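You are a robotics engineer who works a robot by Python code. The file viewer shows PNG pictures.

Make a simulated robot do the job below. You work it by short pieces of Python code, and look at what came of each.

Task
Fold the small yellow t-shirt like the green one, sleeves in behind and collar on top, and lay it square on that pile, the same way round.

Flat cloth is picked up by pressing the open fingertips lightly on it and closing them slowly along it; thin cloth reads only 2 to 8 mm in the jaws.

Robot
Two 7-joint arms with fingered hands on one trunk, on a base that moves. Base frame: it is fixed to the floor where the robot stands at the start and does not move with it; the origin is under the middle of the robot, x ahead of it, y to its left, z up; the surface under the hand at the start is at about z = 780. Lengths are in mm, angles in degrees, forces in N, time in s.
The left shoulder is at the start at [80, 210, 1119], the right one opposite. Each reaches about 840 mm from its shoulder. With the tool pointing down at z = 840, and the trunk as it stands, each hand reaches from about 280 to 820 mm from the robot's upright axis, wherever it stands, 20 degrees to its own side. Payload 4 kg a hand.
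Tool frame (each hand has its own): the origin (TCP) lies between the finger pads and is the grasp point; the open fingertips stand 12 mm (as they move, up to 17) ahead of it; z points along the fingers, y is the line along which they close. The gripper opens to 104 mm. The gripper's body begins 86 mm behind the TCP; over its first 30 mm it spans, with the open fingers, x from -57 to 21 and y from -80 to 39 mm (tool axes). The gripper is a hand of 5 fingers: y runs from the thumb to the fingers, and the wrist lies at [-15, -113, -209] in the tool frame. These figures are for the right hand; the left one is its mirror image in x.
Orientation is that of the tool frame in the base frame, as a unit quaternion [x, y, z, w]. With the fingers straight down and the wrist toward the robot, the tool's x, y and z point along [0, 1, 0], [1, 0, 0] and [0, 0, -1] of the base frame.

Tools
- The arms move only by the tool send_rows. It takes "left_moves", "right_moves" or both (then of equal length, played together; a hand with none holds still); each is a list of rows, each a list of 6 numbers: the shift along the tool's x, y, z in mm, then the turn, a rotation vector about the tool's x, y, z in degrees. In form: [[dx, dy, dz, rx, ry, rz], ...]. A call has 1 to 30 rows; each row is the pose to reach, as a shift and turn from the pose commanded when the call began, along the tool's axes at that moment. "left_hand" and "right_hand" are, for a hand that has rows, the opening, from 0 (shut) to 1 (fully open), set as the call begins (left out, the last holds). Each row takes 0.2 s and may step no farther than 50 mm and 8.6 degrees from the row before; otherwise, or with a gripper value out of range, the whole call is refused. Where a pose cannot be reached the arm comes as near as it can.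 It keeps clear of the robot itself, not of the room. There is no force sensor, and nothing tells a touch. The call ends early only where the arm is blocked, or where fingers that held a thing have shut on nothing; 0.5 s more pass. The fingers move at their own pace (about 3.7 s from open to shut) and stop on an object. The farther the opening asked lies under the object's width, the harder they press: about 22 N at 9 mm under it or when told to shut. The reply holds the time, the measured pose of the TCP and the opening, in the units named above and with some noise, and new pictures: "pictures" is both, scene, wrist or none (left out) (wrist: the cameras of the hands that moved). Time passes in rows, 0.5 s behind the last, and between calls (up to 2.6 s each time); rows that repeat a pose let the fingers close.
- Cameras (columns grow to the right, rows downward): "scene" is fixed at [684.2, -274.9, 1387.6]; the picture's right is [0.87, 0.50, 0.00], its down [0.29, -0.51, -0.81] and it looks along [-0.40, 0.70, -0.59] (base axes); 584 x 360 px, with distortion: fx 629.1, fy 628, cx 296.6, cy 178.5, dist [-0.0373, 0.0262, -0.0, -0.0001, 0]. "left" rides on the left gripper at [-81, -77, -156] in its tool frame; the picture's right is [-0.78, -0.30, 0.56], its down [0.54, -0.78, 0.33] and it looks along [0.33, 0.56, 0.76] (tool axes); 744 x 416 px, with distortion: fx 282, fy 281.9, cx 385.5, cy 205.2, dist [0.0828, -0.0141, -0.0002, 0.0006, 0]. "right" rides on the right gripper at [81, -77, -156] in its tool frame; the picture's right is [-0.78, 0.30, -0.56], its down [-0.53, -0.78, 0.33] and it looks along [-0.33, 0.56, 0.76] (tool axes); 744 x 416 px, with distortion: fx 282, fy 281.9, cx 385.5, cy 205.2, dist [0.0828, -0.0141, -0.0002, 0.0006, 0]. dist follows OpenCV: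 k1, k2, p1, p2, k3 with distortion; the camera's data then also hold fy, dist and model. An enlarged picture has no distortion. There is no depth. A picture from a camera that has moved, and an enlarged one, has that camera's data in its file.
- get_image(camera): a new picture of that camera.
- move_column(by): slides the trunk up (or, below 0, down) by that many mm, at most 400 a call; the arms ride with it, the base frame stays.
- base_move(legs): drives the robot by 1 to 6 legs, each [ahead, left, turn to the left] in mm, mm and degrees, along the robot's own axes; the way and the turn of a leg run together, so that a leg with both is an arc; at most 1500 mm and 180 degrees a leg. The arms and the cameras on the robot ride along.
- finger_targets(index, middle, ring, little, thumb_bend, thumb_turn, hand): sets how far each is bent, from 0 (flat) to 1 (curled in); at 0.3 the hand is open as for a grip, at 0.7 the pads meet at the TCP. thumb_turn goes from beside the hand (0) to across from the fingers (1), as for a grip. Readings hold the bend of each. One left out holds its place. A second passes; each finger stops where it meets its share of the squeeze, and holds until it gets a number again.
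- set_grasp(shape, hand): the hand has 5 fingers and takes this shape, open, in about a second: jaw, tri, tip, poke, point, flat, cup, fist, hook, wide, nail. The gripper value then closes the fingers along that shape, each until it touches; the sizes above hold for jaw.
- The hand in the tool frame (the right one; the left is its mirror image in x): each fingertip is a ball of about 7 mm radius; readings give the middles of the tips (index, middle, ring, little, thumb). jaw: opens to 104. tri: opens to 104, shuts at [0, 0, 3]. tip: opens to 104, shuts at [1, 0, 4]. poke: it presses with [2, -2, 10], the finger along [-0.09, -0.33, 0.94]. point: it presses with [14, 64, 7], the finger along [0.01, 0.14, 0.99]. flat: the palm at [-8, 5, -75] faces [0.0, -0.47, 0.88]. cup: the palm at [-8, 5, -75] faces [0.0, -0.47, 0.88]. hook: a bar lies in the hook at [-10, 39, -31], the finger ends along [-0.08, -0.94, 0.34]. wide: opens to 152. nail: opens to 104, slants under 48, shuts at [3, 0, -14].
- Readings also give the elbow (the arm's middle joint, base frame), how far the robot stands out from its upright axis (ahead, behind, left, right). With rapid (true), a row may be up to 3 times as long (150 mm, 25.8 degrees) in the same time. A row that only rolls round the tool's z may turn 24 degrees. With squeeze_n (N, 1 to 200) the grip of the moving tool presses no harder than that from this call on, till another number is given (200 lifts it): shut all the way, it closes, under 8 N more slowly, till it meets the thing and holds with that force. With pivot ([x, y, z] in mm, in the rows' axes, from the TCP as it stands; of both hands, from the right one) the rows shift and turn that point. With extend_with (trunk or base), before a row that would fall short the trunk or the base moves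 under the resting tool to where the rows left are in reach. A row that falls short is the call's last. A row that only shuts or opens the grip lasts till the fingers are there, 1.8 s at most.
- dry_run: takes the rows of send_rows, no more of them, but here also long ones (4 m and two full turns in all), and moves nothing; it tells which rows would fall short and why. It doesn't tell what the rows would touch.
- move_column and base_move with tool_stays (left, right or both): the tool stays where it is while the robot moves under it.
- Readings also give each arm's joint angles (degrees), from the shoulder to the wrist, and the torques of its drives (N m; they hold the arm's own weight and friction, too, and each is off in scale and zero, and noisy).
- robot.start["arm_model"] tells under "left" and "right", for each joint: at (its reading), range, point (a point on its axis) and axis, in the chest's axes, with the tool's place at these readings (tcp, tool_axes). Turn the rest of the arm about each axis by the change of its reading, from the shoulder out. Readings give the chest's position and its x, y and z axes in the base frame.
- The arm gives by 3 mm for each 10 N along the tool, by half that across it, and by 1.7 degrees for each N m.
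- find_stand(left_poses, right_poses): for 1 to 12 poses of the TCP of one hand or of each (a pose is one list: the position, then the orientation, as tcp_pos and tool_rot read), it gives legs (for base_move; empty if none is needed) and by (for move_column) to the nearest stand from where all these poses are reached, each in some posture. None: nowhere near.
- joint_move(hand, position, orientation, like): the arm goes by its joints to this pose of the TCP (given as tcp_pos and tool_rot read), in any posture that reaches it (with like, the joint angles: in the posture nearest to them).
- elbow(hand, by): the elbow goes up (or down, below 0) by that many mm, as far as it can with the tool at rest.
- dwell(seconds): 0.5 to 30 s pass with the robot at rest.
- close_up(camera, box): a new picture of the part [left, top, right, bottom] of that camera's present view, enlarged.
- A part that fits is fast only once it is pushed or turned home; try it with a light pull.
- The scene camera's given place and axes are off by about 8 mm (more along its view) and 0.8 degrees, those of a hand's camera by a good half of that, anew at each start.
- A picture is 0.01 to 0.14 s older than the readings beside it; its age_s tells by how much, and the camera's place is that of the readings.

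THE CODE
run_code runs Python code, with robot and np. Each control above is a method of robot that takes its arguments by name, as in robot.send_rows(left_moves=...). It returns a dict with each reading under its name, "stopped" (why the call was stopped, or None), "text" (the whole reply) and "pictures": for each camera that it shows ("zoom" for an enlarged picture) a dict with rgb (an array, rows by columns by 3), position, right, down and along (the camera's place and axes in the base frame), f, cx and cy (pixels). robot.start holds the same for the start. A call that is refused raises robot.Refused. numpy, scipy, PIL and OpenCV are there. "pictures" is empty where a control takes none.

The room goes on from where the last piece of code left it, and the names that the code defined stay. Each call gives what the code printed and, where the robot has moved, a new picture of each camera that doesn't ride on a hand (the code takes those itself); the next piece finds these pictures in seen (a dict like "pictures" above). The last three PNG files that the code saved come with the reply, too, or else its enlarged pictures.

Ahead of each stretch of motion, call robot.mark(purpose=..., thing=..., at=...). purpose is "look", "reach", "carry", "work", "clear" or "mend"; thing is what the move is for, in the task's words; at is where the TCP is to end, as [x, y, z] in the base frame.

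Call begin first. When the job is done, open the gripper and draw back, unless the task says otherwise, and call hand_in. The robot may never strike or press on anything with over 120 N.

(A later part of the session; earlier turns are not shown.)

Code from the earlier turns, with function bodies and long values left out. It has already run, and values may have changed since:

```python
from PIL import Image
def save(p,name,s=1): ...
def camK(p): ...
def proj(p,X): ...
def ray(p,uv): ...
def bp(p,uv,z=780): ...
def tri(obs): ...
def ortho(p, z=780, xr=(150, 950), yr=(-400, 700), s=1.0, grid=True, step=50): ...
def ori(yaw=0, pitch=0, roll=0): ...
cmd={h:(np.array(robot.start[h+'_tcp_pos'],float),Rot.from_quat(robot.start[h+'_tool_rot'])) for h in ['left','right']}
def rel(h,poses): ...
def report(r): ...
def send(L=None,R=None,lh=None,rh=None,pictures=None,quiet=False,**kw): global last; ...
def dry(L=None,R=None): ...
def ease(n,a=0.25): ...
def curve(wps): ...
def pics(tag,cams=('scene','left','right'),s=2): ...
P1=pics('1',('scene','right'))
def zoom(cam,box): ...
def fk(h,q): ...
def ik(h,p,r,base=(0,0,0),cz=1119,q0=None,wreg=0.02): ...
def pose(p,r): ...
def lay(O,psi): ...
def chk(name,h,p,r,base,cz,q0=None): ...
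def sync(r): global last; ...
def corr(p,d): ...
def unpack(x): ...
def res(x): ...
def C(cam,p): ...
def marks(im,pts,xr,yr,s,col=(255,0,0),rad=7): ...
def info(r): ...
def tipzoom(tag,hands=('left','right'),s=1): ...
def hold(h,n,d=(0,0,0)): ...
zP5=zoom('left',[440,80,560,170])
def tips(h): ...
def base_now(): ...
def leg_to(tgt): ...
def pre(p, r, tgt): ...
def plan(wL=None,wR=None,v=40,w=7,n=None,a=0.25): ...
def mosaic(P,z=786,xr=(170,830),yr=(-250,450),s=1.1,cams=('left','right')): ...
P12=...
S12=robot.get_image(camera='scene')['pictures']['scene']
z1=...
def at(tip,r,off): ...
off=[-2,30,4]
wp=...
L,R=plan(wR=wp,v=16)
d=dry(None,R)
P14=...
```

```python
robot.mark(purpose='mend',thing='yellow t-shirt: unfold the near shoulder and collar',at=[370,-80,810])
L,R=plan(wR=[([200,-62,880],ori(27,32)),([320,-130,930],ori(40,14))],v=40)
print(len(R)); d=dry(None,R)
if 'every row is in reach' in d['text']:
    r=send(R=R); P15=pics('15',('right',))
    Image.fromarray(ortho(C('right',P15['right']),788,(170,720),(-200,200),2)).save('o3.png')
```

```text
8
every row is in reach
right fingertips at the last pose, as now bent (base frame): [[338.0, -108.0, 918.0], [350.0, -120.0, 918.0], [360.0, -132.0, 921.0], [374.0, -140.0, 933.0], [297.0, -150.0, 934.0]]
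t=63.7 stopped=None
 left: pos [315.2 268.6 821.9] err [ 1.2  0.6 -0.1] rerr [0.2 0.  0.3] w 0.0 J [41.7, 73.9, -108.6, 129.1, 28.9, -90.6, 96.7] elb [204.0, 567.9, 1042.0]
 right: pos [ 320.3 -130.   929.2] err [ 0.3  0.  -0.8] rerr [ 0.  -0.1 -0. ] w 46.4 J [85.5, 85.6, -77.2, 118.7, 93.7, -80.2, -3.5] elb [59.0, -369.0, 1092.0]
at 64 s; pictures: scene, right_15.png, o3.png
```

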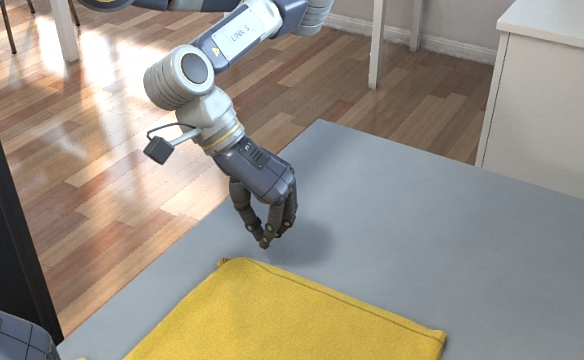

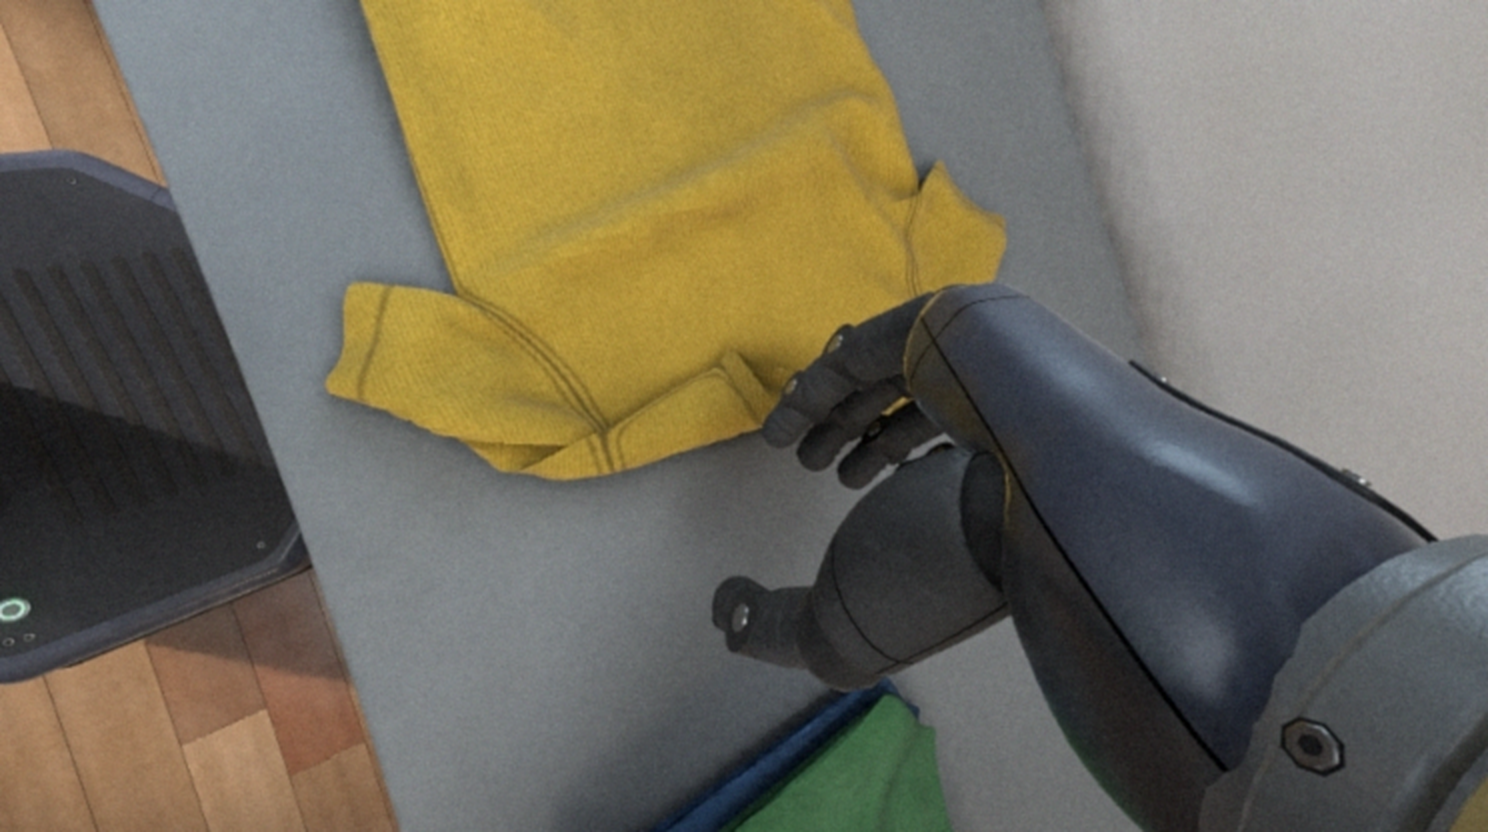

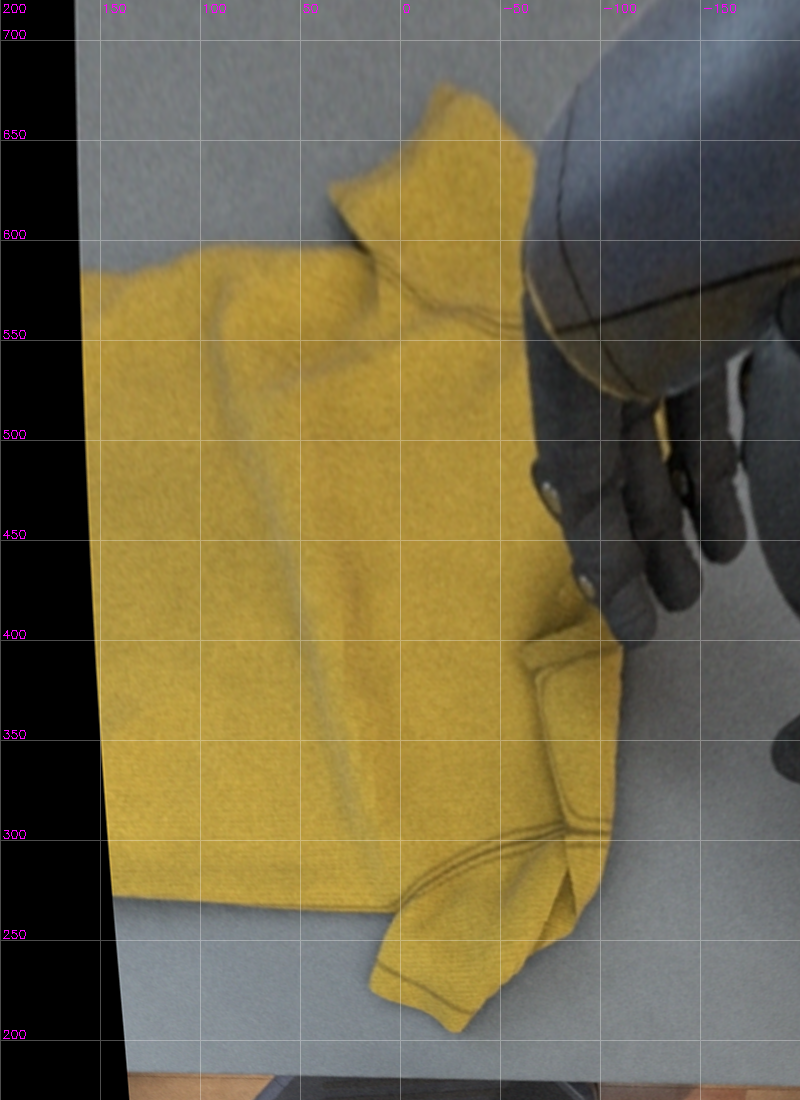

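```python
def T(*obs): 
    X,e=tri([(C(c,p),(uv[0]/2-.25,uv[1]/2-.25)) for c,p,uv in obs]); return X.round(1),e
print('collar tip',T(('right',P14['right'],(1196,214)),('right',P15['right'],(731,352))))
print('neck corner',T(('right',P14['right'],(1180,245)),('right',P15['right'],(720,366))))
print('armpit',T(('right',P14['right'],(858,243)),('right',P15['right'],(457,293))))
print('lower corner',T(('right',P14['right'],(753,266)),('right',P15['right'],(350,285))))
z1=zoom('right',[150,130,410,260]); save(z1,'z1.png',2)
```

```text
collar tip (array([395.3, -60.1, 789.6]), [2.0, 2.0])
neck corner (array([383.8, -66.9, 791.4]), [1.4, 1.4])
armpit (array([263.5,   2.4, 789.8]), [0.6, 0.6])
lower corner (array([225.3,  13.9, 789.4]), [0.3, 0.3])
at 64 s; pictures: z1.png
```

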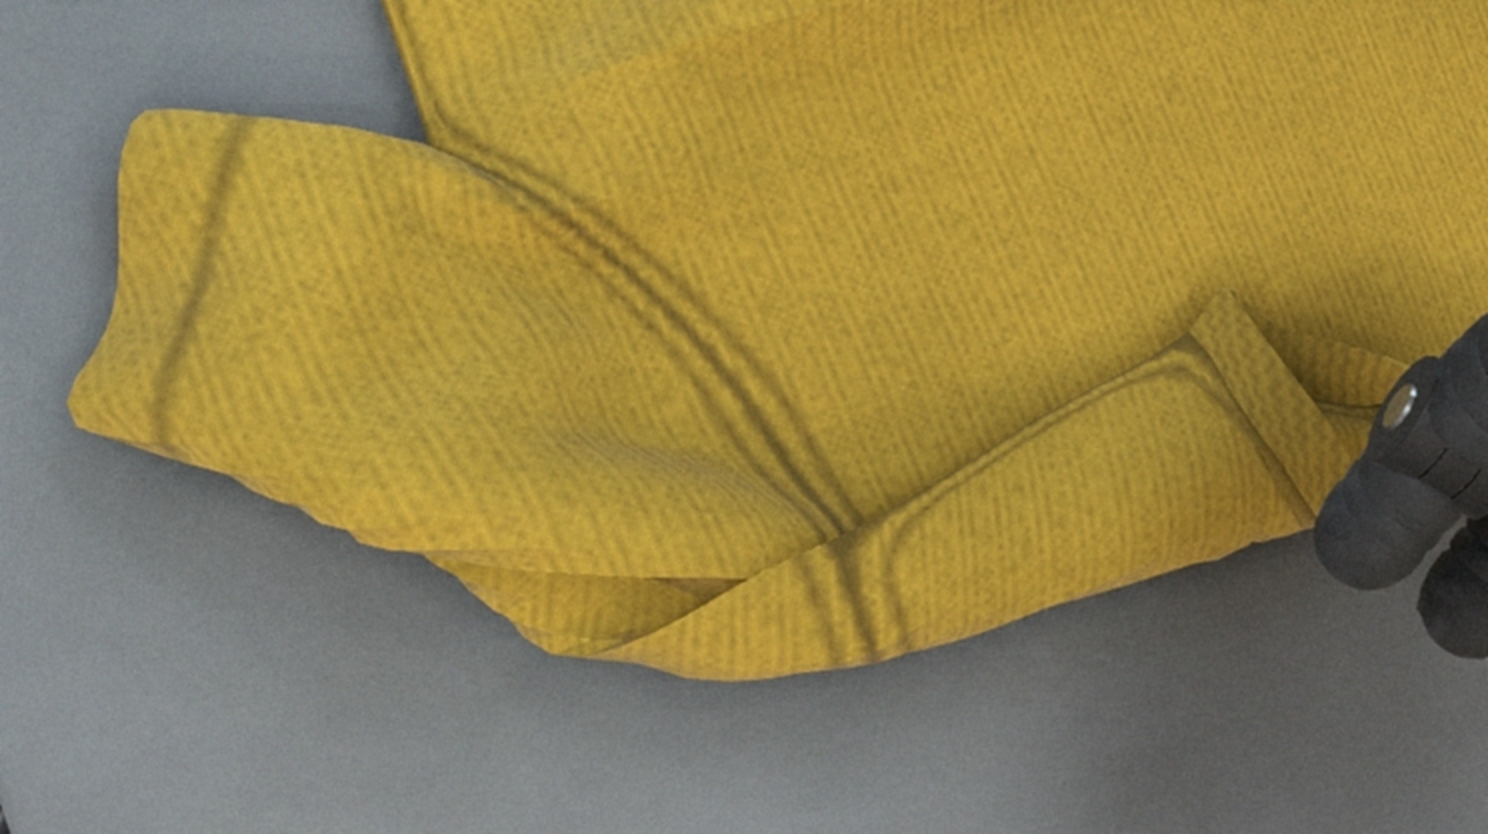

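```python
off=[-2,30,4]
rb=ori(80,18,0)
L,R=plan(wL=[([335,240,822],ori(0,0)),([342,222,792.5],ori(0,0))],wR=[at([348,-55,835],ori(76,18),off),at([350,-48,792.5],rb,off)],v=36)
print(len(R),R[-1][0]); d=dry(L,R)
if 'every row is in reach' in d['text']:
    r=send(L,R)
    wp=[at([348,-68,793],rb,off),at([345,-88,800],rb,off),at([341,-110,804],rb,off),at([337,-135,799],rb,off),at([333,-165,794],rb,off)]
    L,R=plan(wR=wp,v=14)
    d=dry(None,R)
    if 'every row is in reach' in d['text']:
        r=send(R=R); P16=pics('16',('right',))
```

```text
8 [343.29054852 -74.53364924 805.5747359 ]
every row is in reach
left fingertips at the last pose, as now bent (base frame): [[348.0, 215.0, 787.0], [346.0, 235.0, 789.0], [347.0, 251.0, 792.0], [349.0, 266.0, 804.0], [340.0, 224.0, 791.0]]
right fingertips at the last pose, as now bent (base frame): [[343.0, -47.0, 792.0], [359.0, -49.0, 792.0], [375.0, -51.0, 795.0], [391.0, -48.0, 806.0], [338.0, -105.0, 812.0]]
t=65.9 stopped=None
 left: pos [344.3 222.3 794.4] err [2.3 0.3 1.9] rerr [0. 0. 0.] w 0.0 J [33.5, 72.0, -109.5, 119.0, 27.2, -82.3, 92.0] elb [231.0, 537.0, 1034.0]
 right: pos [342.9 -74.5 804.7] err [-0.4  0.  -0.9] rerr [-0.1  0.2  0.2] w 46.4 J [67.7, 74.0, -96.2, 106.7, 84.6, -73.9, -38.6] elb [144.0, -339.0, 1040.0]
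every row is in reach
right fingertips at the last pose, as now bent (base frame): [[325.0, -164.0, 794.0], [342.0, -166.0, 793.0], [358.0, -168.0, 796.0], [374.0, -165.0, 808.0], [321.0, -222.0, 813.0]]
t=68.5 stopped=None
 left: pos [344.3 222.2 794.5] err [2.3 0.2 2. ] rerr [ 0.  -0.2  0. ] w 0.0 J [33.6, 72.0, -109.5, 119.1, 27.1, -82.3, 92.0] elb [231.0, 537.0, 1033.0]
 right: pos [ 326.3 -191.9  806.6] err [ 0.  -0.4 -0.5] rerr [-0.   0.2  0.1] w 46.4 J [85.1, 75.5, -95.0, 101.6, 91.4, -78.7, -61.3] elb [59.0, -361.0, 1046.0]
at 69 s; pictures: scene, right_16.png
```

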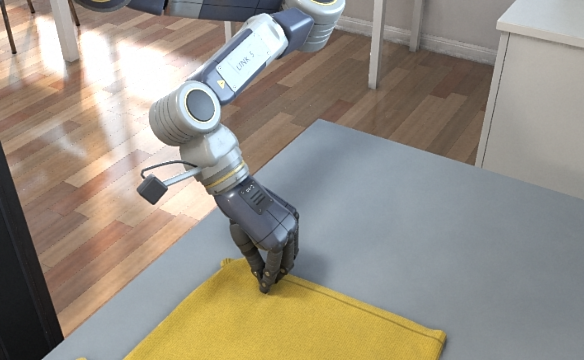

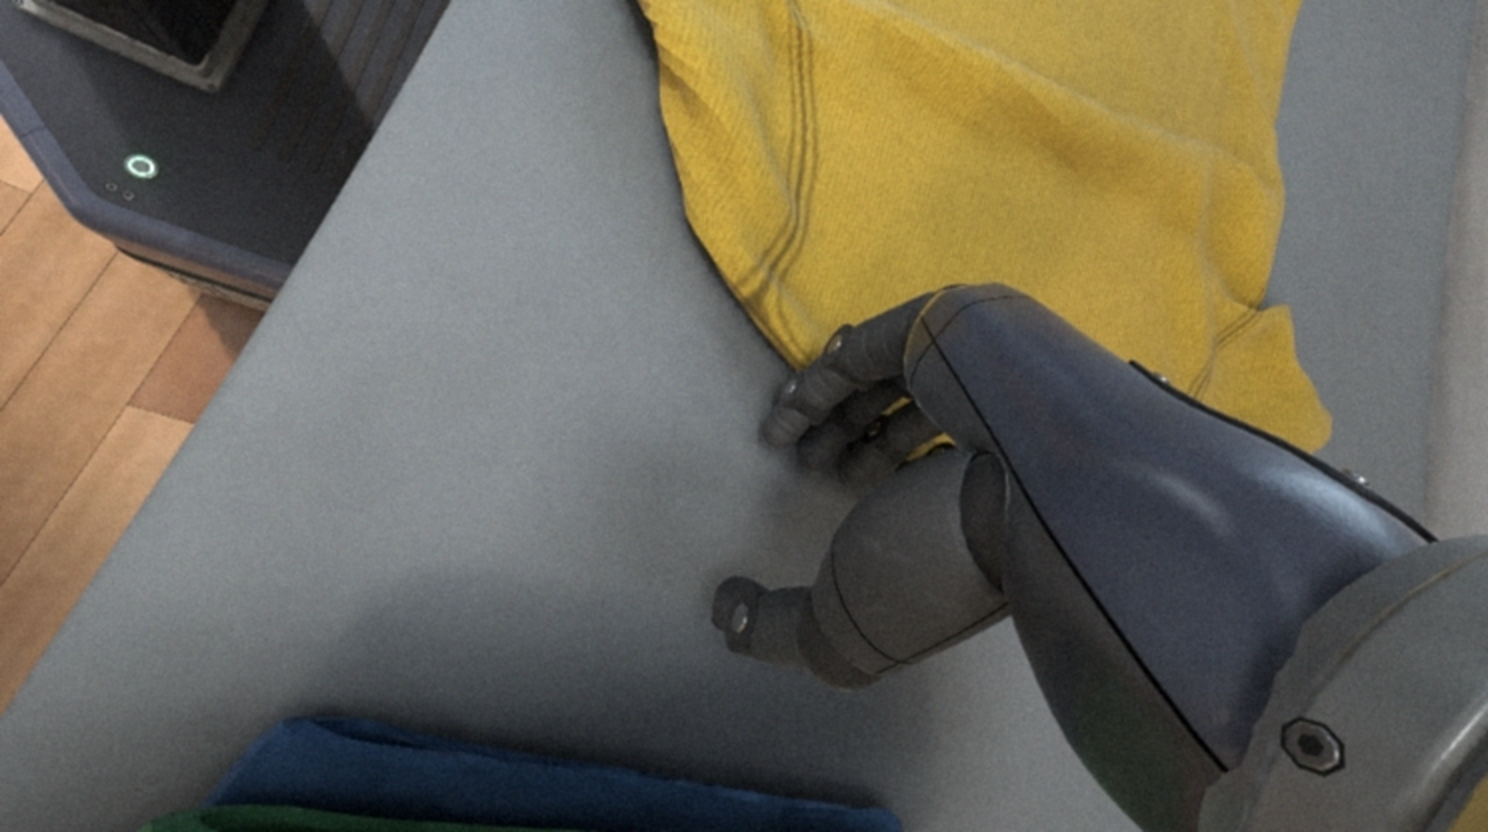

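```python
robot.mark(purpose='reach',thing='yellow t-shirt: far sleeve and far hem corner',at=[650,-40,792])
L,R=plan(wL=[([350,228,850],ori(0,0)),([420,280,990],ori(0,0))],wR=[([332,-188,860],ori(70,14)),([400,-160,1010],ori(18,2))],v=46,w=8,a=0.2)
print(len(R)); d=dry(L,R)
if 'every row is in reach' in d['text']:
    r=send(L,R,lh=0.4,rh=0.4); P17=pics('17',('left','right'))
    Image.fromarray(mosaic(P17,xr=(170,730),yr=(-220,320),s=1.4)).save('o10.png')
```

```text
9
every row is in reach
left fingertips at the last pose, as now bent (base frame): [[428.0, 274.0, 985.0], [422.0, 291.0, 985.0], [421.0, 309.0, 990.0], [423.0, 324.0, 1002.0], [425.0, 281.0, 988.0]]
right fingertips at the last pose, as now bent (base frame): [[427.0, -146.0, 1005.0], [433.0, -161.0, 1005.0], [438.0, -177.0, 1008.0], [445.0, -190.0, 1021.0], [371.0, -170.0, 1008.0]]
t=71.9 stopped=None
 left: pos [420.8 280.8 989.6] err [ 0.8  0.8 -0.4] rerr [ 0.   0.  -0.2] w 40.2 J [41.2, 92.5, -73.4, 110.8, 64.5, -88.7, 63.5] elb [213.0, 573.0, 1127.0]
 right: pos [ 400.4 -159.9 1009.7] err [ 0.4  0.1 -0.3] rerr [-0.1  0.   0.2] w 39.8 J [85.2, 96.6, -71.0, 109.0, 95.7, -71.3, 11.9] elb [61.0, -369.0, 1148.0]
at 72 s; pictures: scene, left_17.png, right_17.png, o10.png
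```

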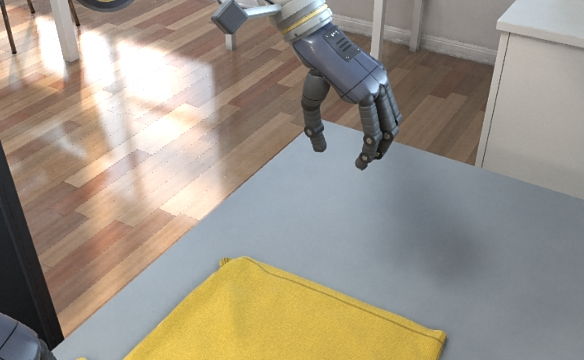

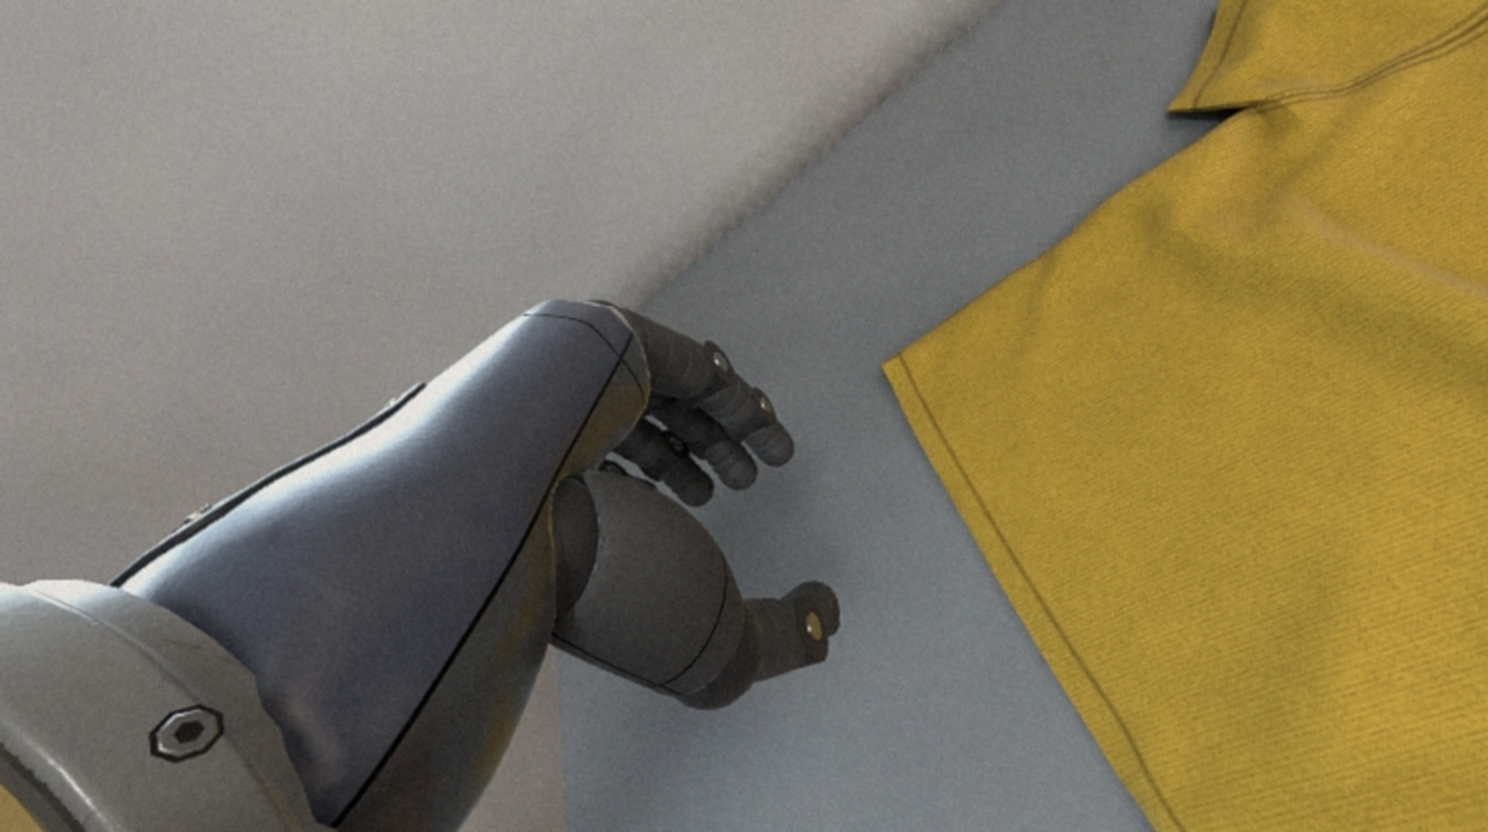

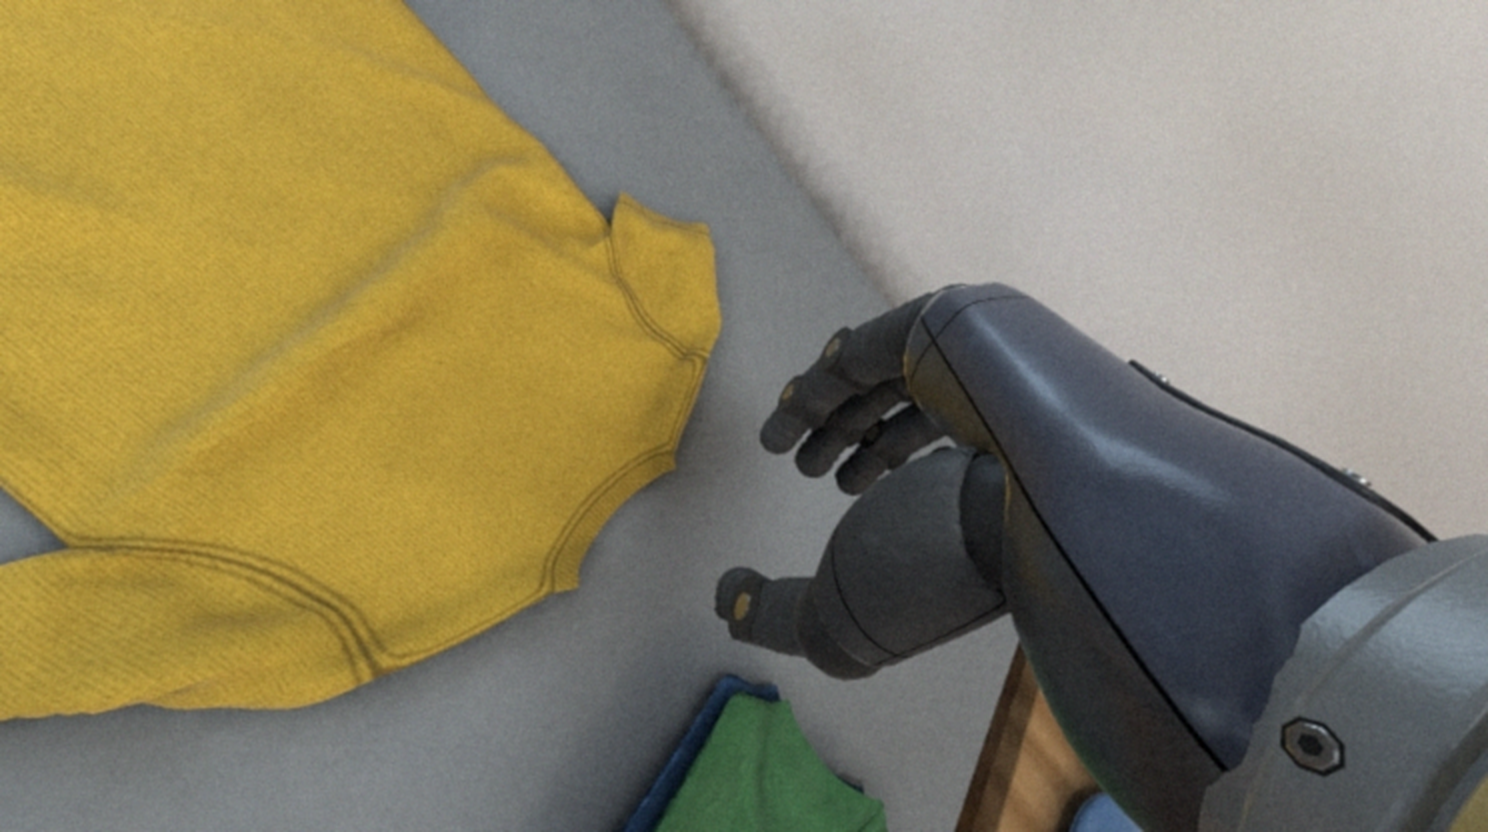

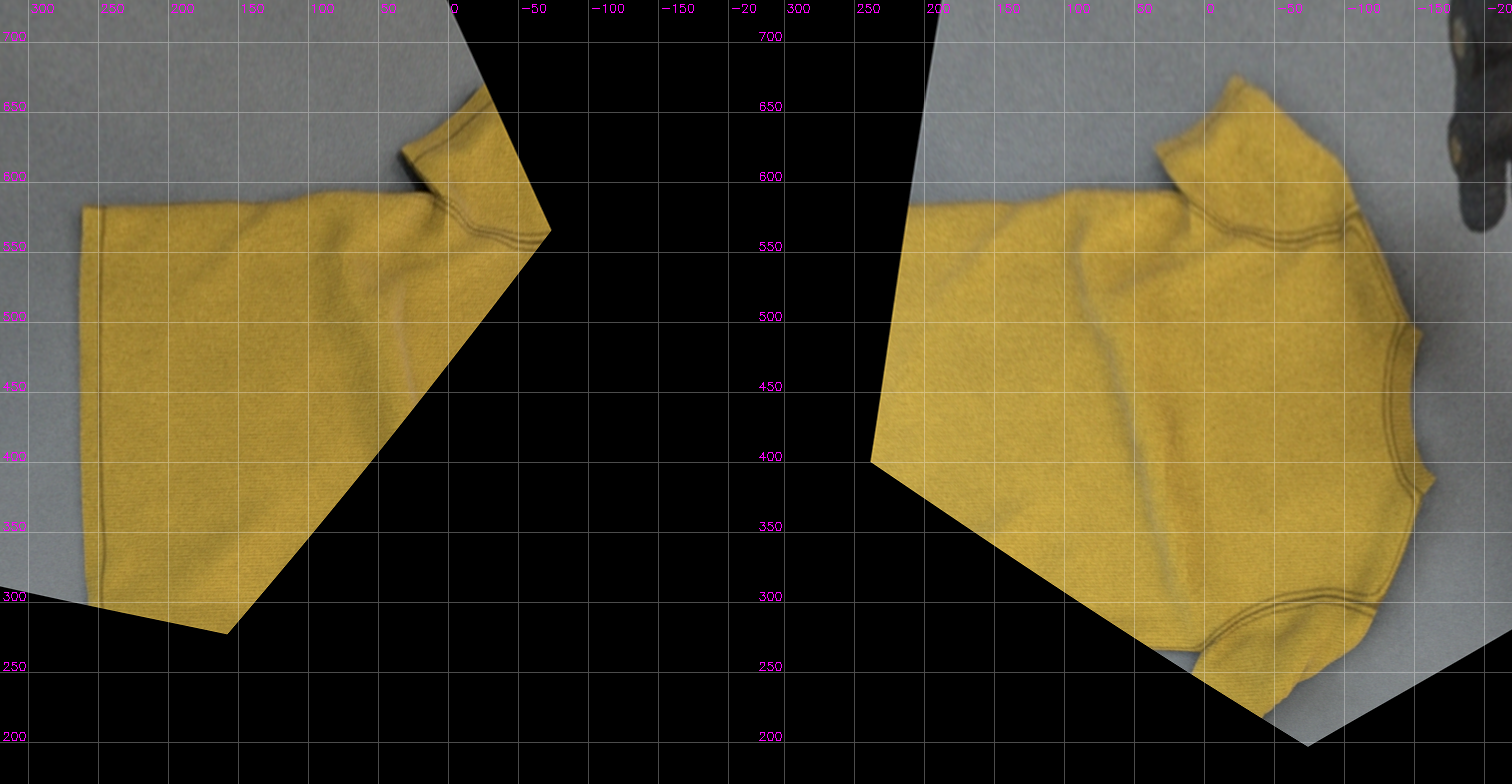

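```python
# green corners: left-far, left collar tip, right collar tip, right-far, left-near, right-near
print('collar L',T(('right',P1['right'],(634,496)),('left',zP5,(400,625)),('right',P17['right'],(786,701))))
print('collar R',T(('right',P1['right'],(735,549)),('left',zP5,(366,505)),('right',P17['right'],(882,801))))
print('far L',T(('right',P1['right'],(581,500)),('left',zP5,(476,626)),('right',P17['right'],(733,697))))
print('far R',T(('right',P1['right'],(763,595)),('left',zP5,(405,412))))
print('near L',T(('right',P1['right'],(429,800)),('left',zP5,(995,315))))
for zz in (820,830,840): print(zz,bp(C('left',zP5),[(852/2,131/2)],zz).round(0))
xr,yr=(180,470),(-500,-240)
ims=[ortho(C('right',P1['right']),832,xr,yr,2.5),ortho(C('left',zP5),832,xr,yr,2.5)]
Image.fromarray(np.clip(np.hstack(ims)*1.4,0,255).astype(np.uint8)).save('o3.png')
```

```text
collar L (array([ 426. , -314. ,  815.1]), [1.0, 2.3, 1.5])
collar R (array([ 428.2, -415.6,  814.4]), [0.4, 1.3, 1.0])
far L (array([ 400.9, -277.7,  819.6]), [0.5, 0.4, 0.7])
far R (array([ 401.6, -451.4,  823.4]), [0.6, 0.6])
near L (array([ 214.5, -287.1,  816. ]), [0.9, 0.9])
820 [[ 217. -456.  820.]]
830 [[ 218. -435.  830.]]
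840 [[ 219. -413.  840.]]
at 72 s; pictures: o3.png
```

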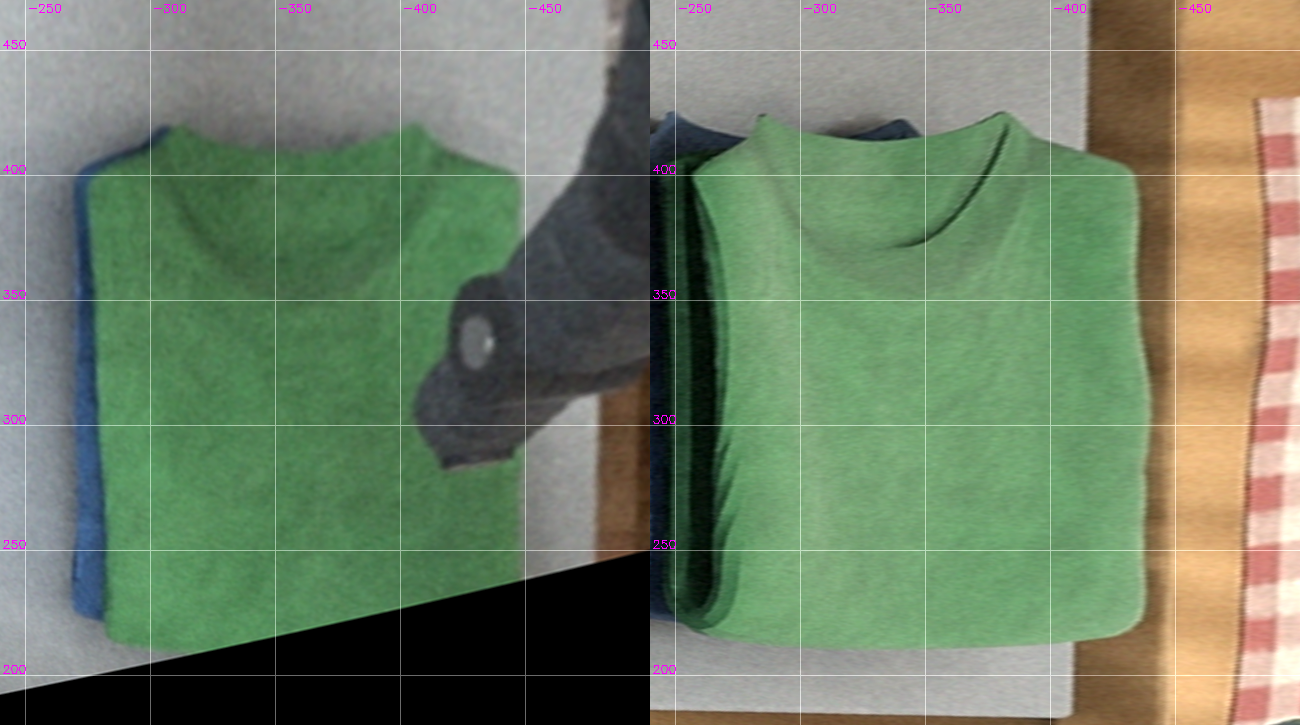

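```python
L,R=plan(wL=[([555,243,840],ori(0,0))],wR=[([641,-27,840],ori(20,0))],v=46,w=8)
print(len(R)); d=dry(L,R)
def near(tag,zL=785,zR=788,half=65):
    ims=[]; Z={}
    for h,zz in (('left',zL),('right',zR)):
        z=zoom(h,[320,170,560,380] if h=='left' else [200,170,440,380]); Z[h]=z
        p=cmd[h][0]; xr=(round(p[0]/10)*10-half,round(p[0]/10)*10+half); yr=(round(p[1]/10)*10-half,round(p[1]/10)*10+half)
        a=ortho(C(h,z),zz,xr,yr,5,step=10); marks(a,tips(h),xr,yr,5); ims.append(a)
    Image.fromarray(np.hstack(ims)).save(f'near_{tag}.png'); return Z
if 'every row is in reach' in d['text']:
    r=send(L,R,lh=0.35,rh=0.35); P18=pics('18',('left','right')); Z18=near('18')
```

```text
8
every row is in reach
left fingertips at the last pose, as now bent (base frame): [[583.0, 238.0, 836.0], [583.0, 255.0, 836.0], [585.0, 272.0, 840.0], [586.0, 287.0, 852.0], [528.0, 244.0, 837.0]]
right fingertips at the last pose, as now bent (base frame): [[666.0, -13.0, 835.0], [671.0, -29.0, 836.0], [677.0, -44.0, 839.0], [684.0, -57.0, 852.0], [615.0, -37.0, 837.0]]
t=74.1 stopped=None
 left: pos [555.7 244.  839.1] err [ 0.7  1.  -0.9] rerr [0. 0. 0.] w 36.0 J [24.3, 78.2, -89.9, 78.0, 47.6, -65.3, 58.0] elb [263.0, 503.0, 1058.0]
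 right: pos [641.3 -27.6 838.8] err [ 0.3 -0.6 -1.2] rerr [-0.2  0.1 -0. ] w 37.2 J [33.8, 81.4, -90.7, 58.1, 76.5, -48.4, 10.6] elb [282.0, -238.0, 1075.0]
at 74 s; pictures: scene, left_18.png, right_18.png, near_18.png
```

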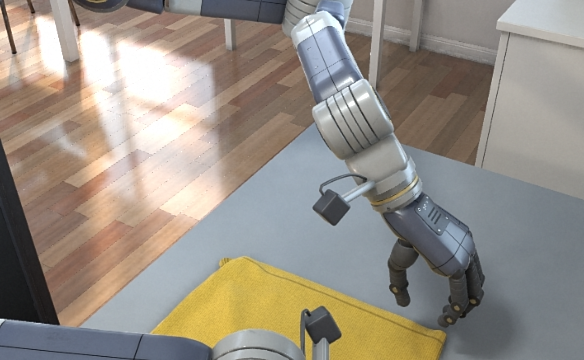

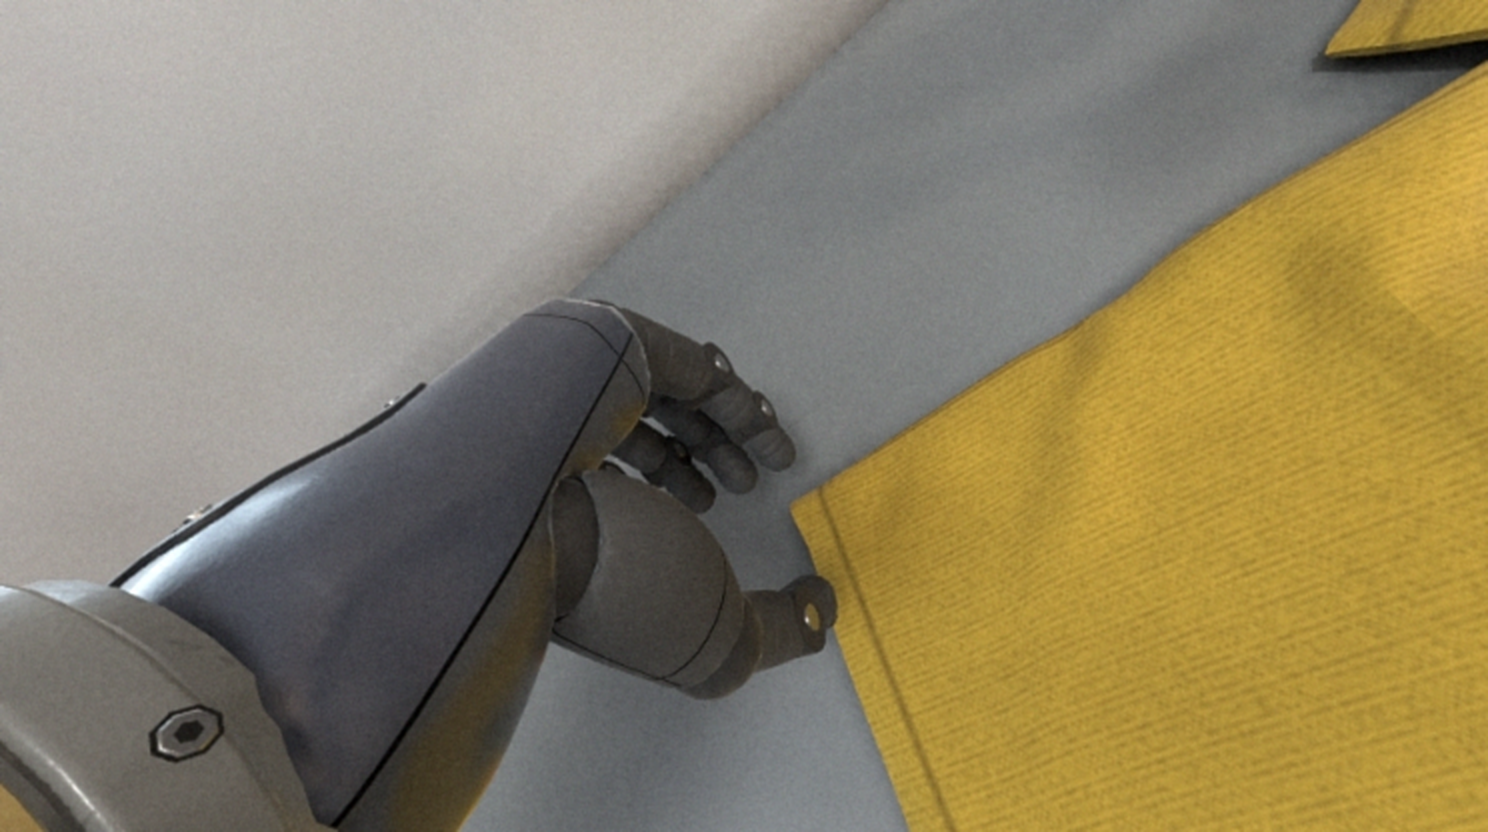

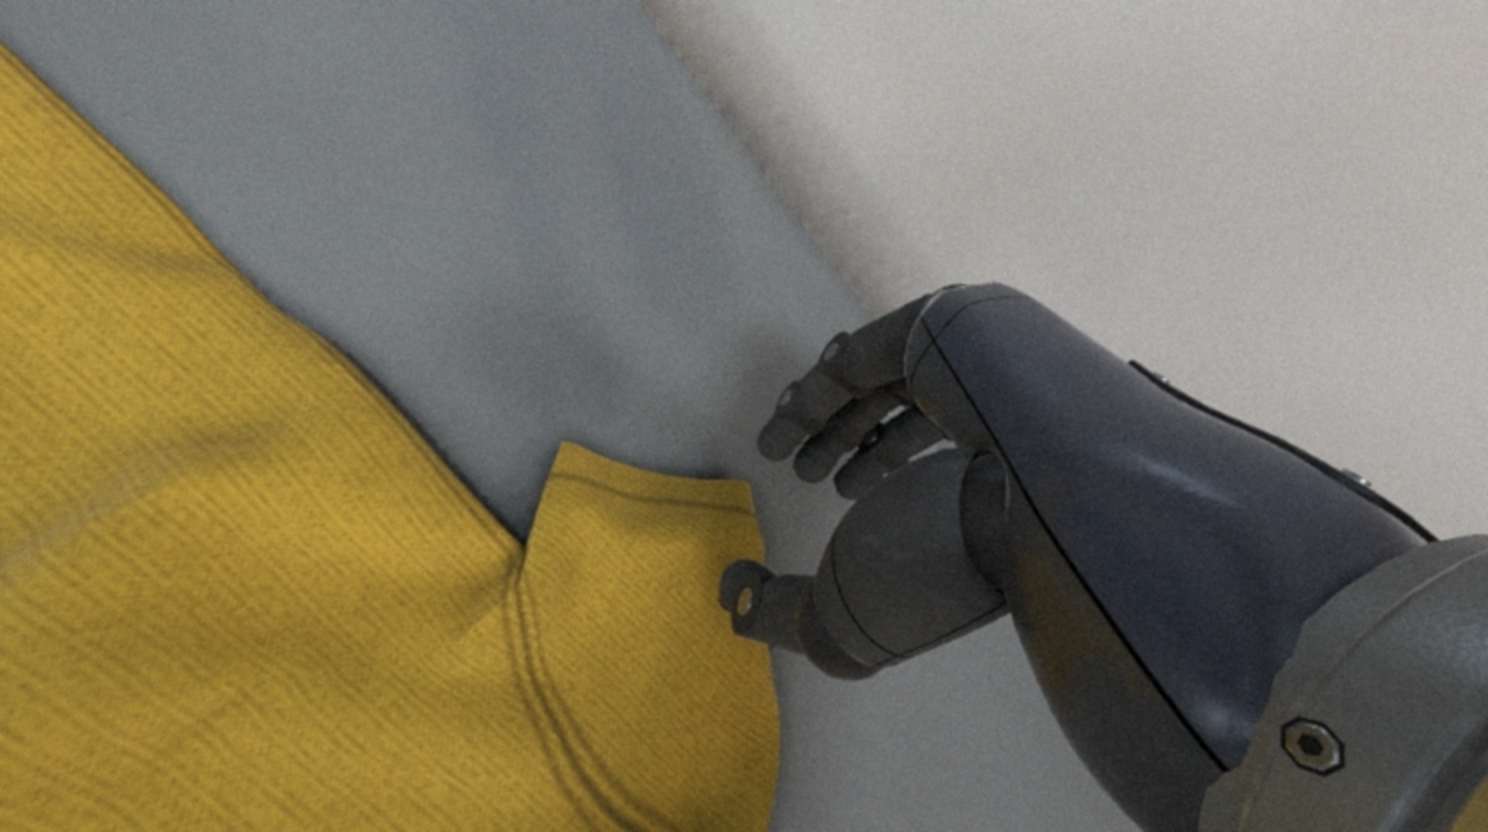

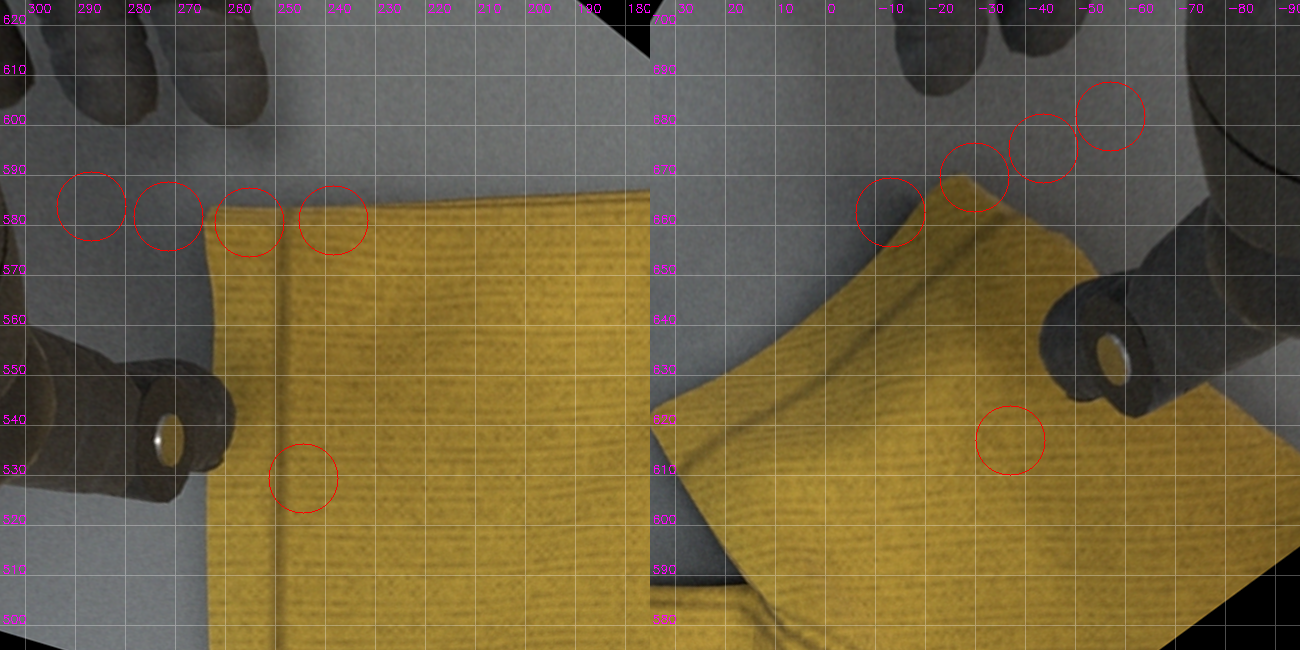

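```python
L,R=plan(wL=[([552.5,241,791],ori(0,0))],wR=[([632,-33,791.5],ori(18,0))],v=18)
r=send(L,R); tipzoom('a')
r=send(hold('left',6,(0,0,-0.3)),hold('right',6,(0,0,-0.3)),lh=0,rh=0)
info(r); tipzoom('b')
```

```text
t=75.4 stopped=None
 left: pos [553.2 241.9 794.2] err [0.7 0.9 3.2] rerr [-0.1 -0.1  0. ] w 36.4 J [23.7, 72.8, -92.2, 75.5, 42.2, -61.4, 59.5] elb [259.0, 497.0, 1032.0]
 right: pos [632.5 -32.7 793.7] err [0.5 0.3 2.2] rerr [ 0.2 -0.1  0.1] w 37.6 J [35.0, 76.2, -92.7, 58.6, 70.8, -44.1, 14.4] elb [275.0, -240.0, 1049.0]
t=79.0 stopped=None
 left: pos [553.5 242.3 794.3] err [1.  1.3 3.6] rerr [-0.1 -0.2  0. ] w 0.0 J [23.7, 73.5, -93.3, 75.4, 42.9, -60.7, 60.2] elb [260.0, 498.0, 1036.0]
 right: pos [632.9 -34.2 794.5] err [ 0.9 -1.2  3.3] rerr [ 0.  -0.2 -0. ] w 0.0 J [35.0, 76.3, -92.6, 58.4, 70.9, -44.2, 14.2] elb [275.0, -240.0, 1049.0]
left [0.69, 0.71, 0.72, 0.72, 0.69, 1.0] [[-9.2, 3.7, 4.7], [9.9, 3.7, 4.1], [28.8, 0.4, 0.0], [42.5, 2.0, -12.5], [-1.2, -11.3, 3.0]] [-0.21, 8.29, 1.61, 1.28, 0.01, 0.29, -0.15]
right [0.69, 0.71, 0.72, 0.72, 0.69, 1.0] [[6.1, 4.8, 5.2], [-8.3, 1.8, 5.4], [-27.0, -1.6, -0.3], [-42.1, 1.2, -13.1], [2.6, -11.2, 4.2]] [-1.6, 16.04, 3.63, 1.45, 0.27, 0.07, -0.12]
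at 79 s; pictures: scene, tip_a.png, tip_b.png
```

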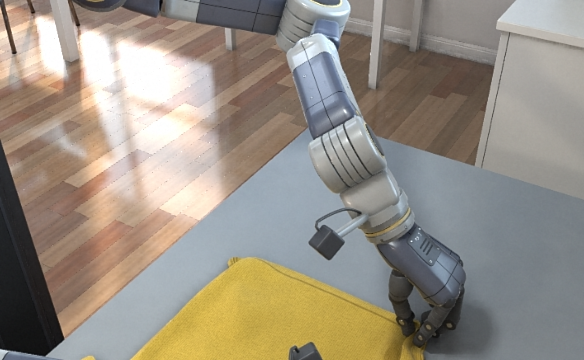

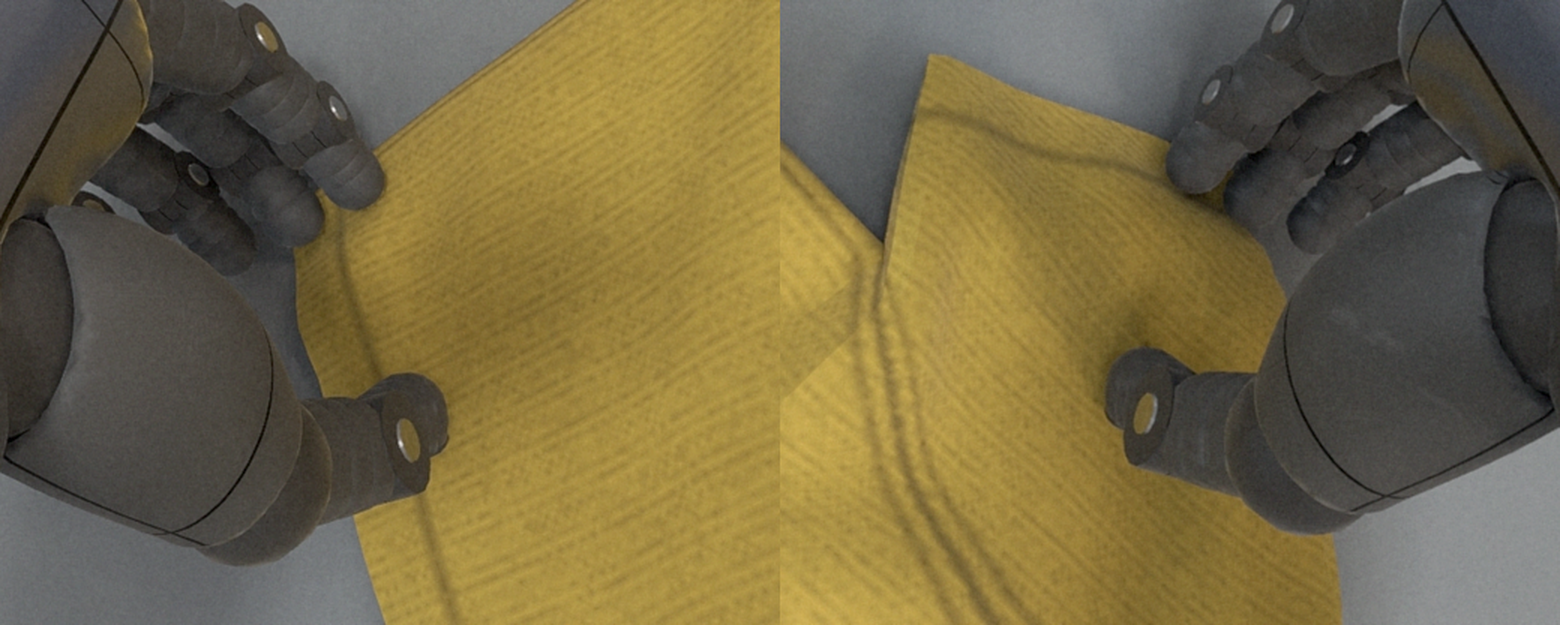

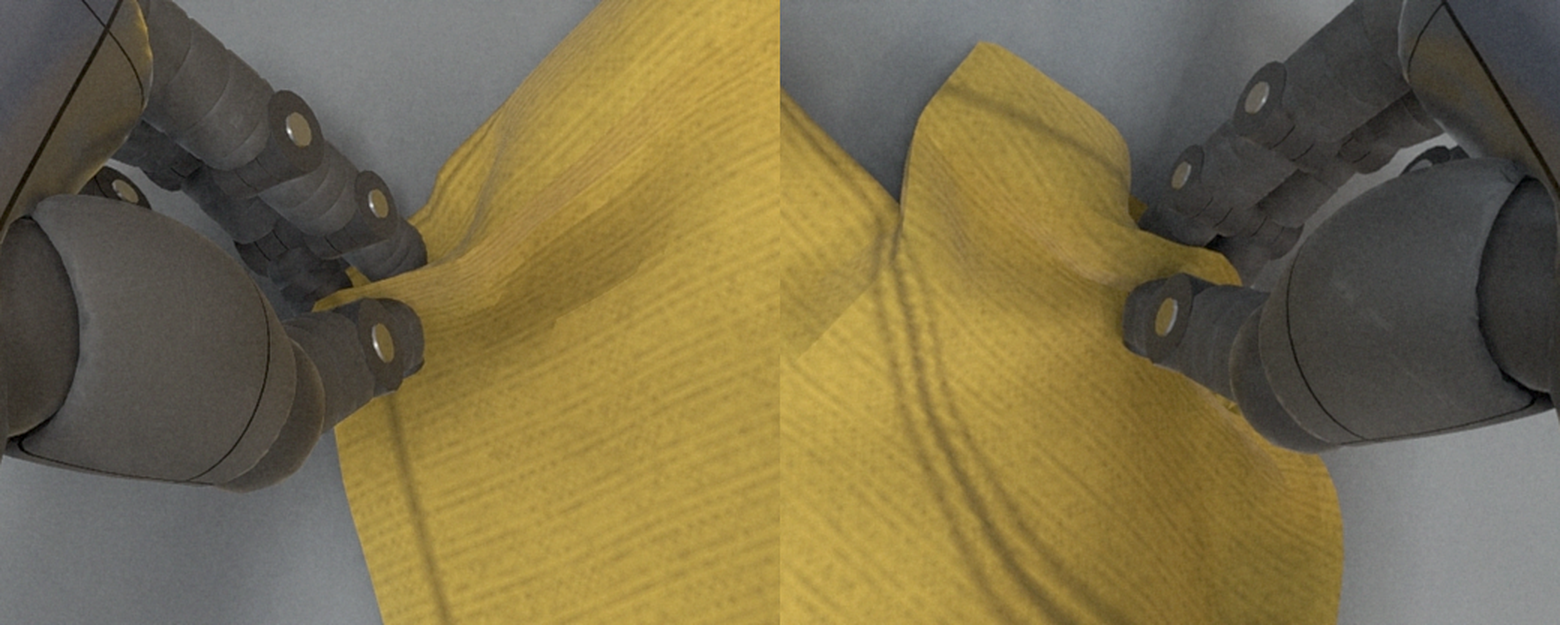

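```python
robot.mark(purpose='work',thing='yellow t-shirt: fold the far side and sleeve in',at=[520,-45,812])
L,R=plan(wL=[([575,243,808],ori(0,0)),([622,247,814],ori(0,-3))],wR=[([652,-38,810],ori(14,0)),([692,-46,820],ori(6,-3))],v=20)
print(len(R)); d=dry(L,R)
if 'every row is in reach' in d['text']:
    r=send(L,R); P19=pics('19',('scene','left','right'))
    Image.fromarray(mosaic(P19,xr=(220,760),yr=(-200,320),s=1.0,cams=('scene','left','right'))).save('o10.png')
```

```text
5
every row is in reach
left fingertips at the last pose, as now bent (base frame): [[627.0, 239.0, 809.0], [627.0, 258.0, 810.0], [623.0, 276.0, 814.0], [624.0, 291.0, 826.0], [612.0, 247.0, 810.0]]
right fingertips at the last pose, as now bent (base frame): [[697.0, -40.0, 815.0], [695.0, -55.0, 815.0], [694.0, -74.0, 820.0], [698.0, -89.0, 833.0], [681.0, -46.0, 815.0]]
t=80.5 stopped=None
 left: pos [622.4 248.2 813.8] err [ 0.4  1.2 -0.2] rerr [0.1 0.  0. ] w 0.0 J [17.1, 76.1, -89.5, 59.8, 47.0, -54.7, 51.5] elb [278.0, 470.0, 1049.0]
 right: pos [692.7 -46.4 819.5] err [ 0.7 -0.4 -0.5] rerr [-0.1  0.2 -0.3] w 0.0 J [26.5, 79.5, -91.5, 44.9, 68.1, -43.8, 24.1] elb [300.0, -205.0, 1067.0]
at 81 s; pictures: scene, left_19.png, right_19.png, o10.png
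```

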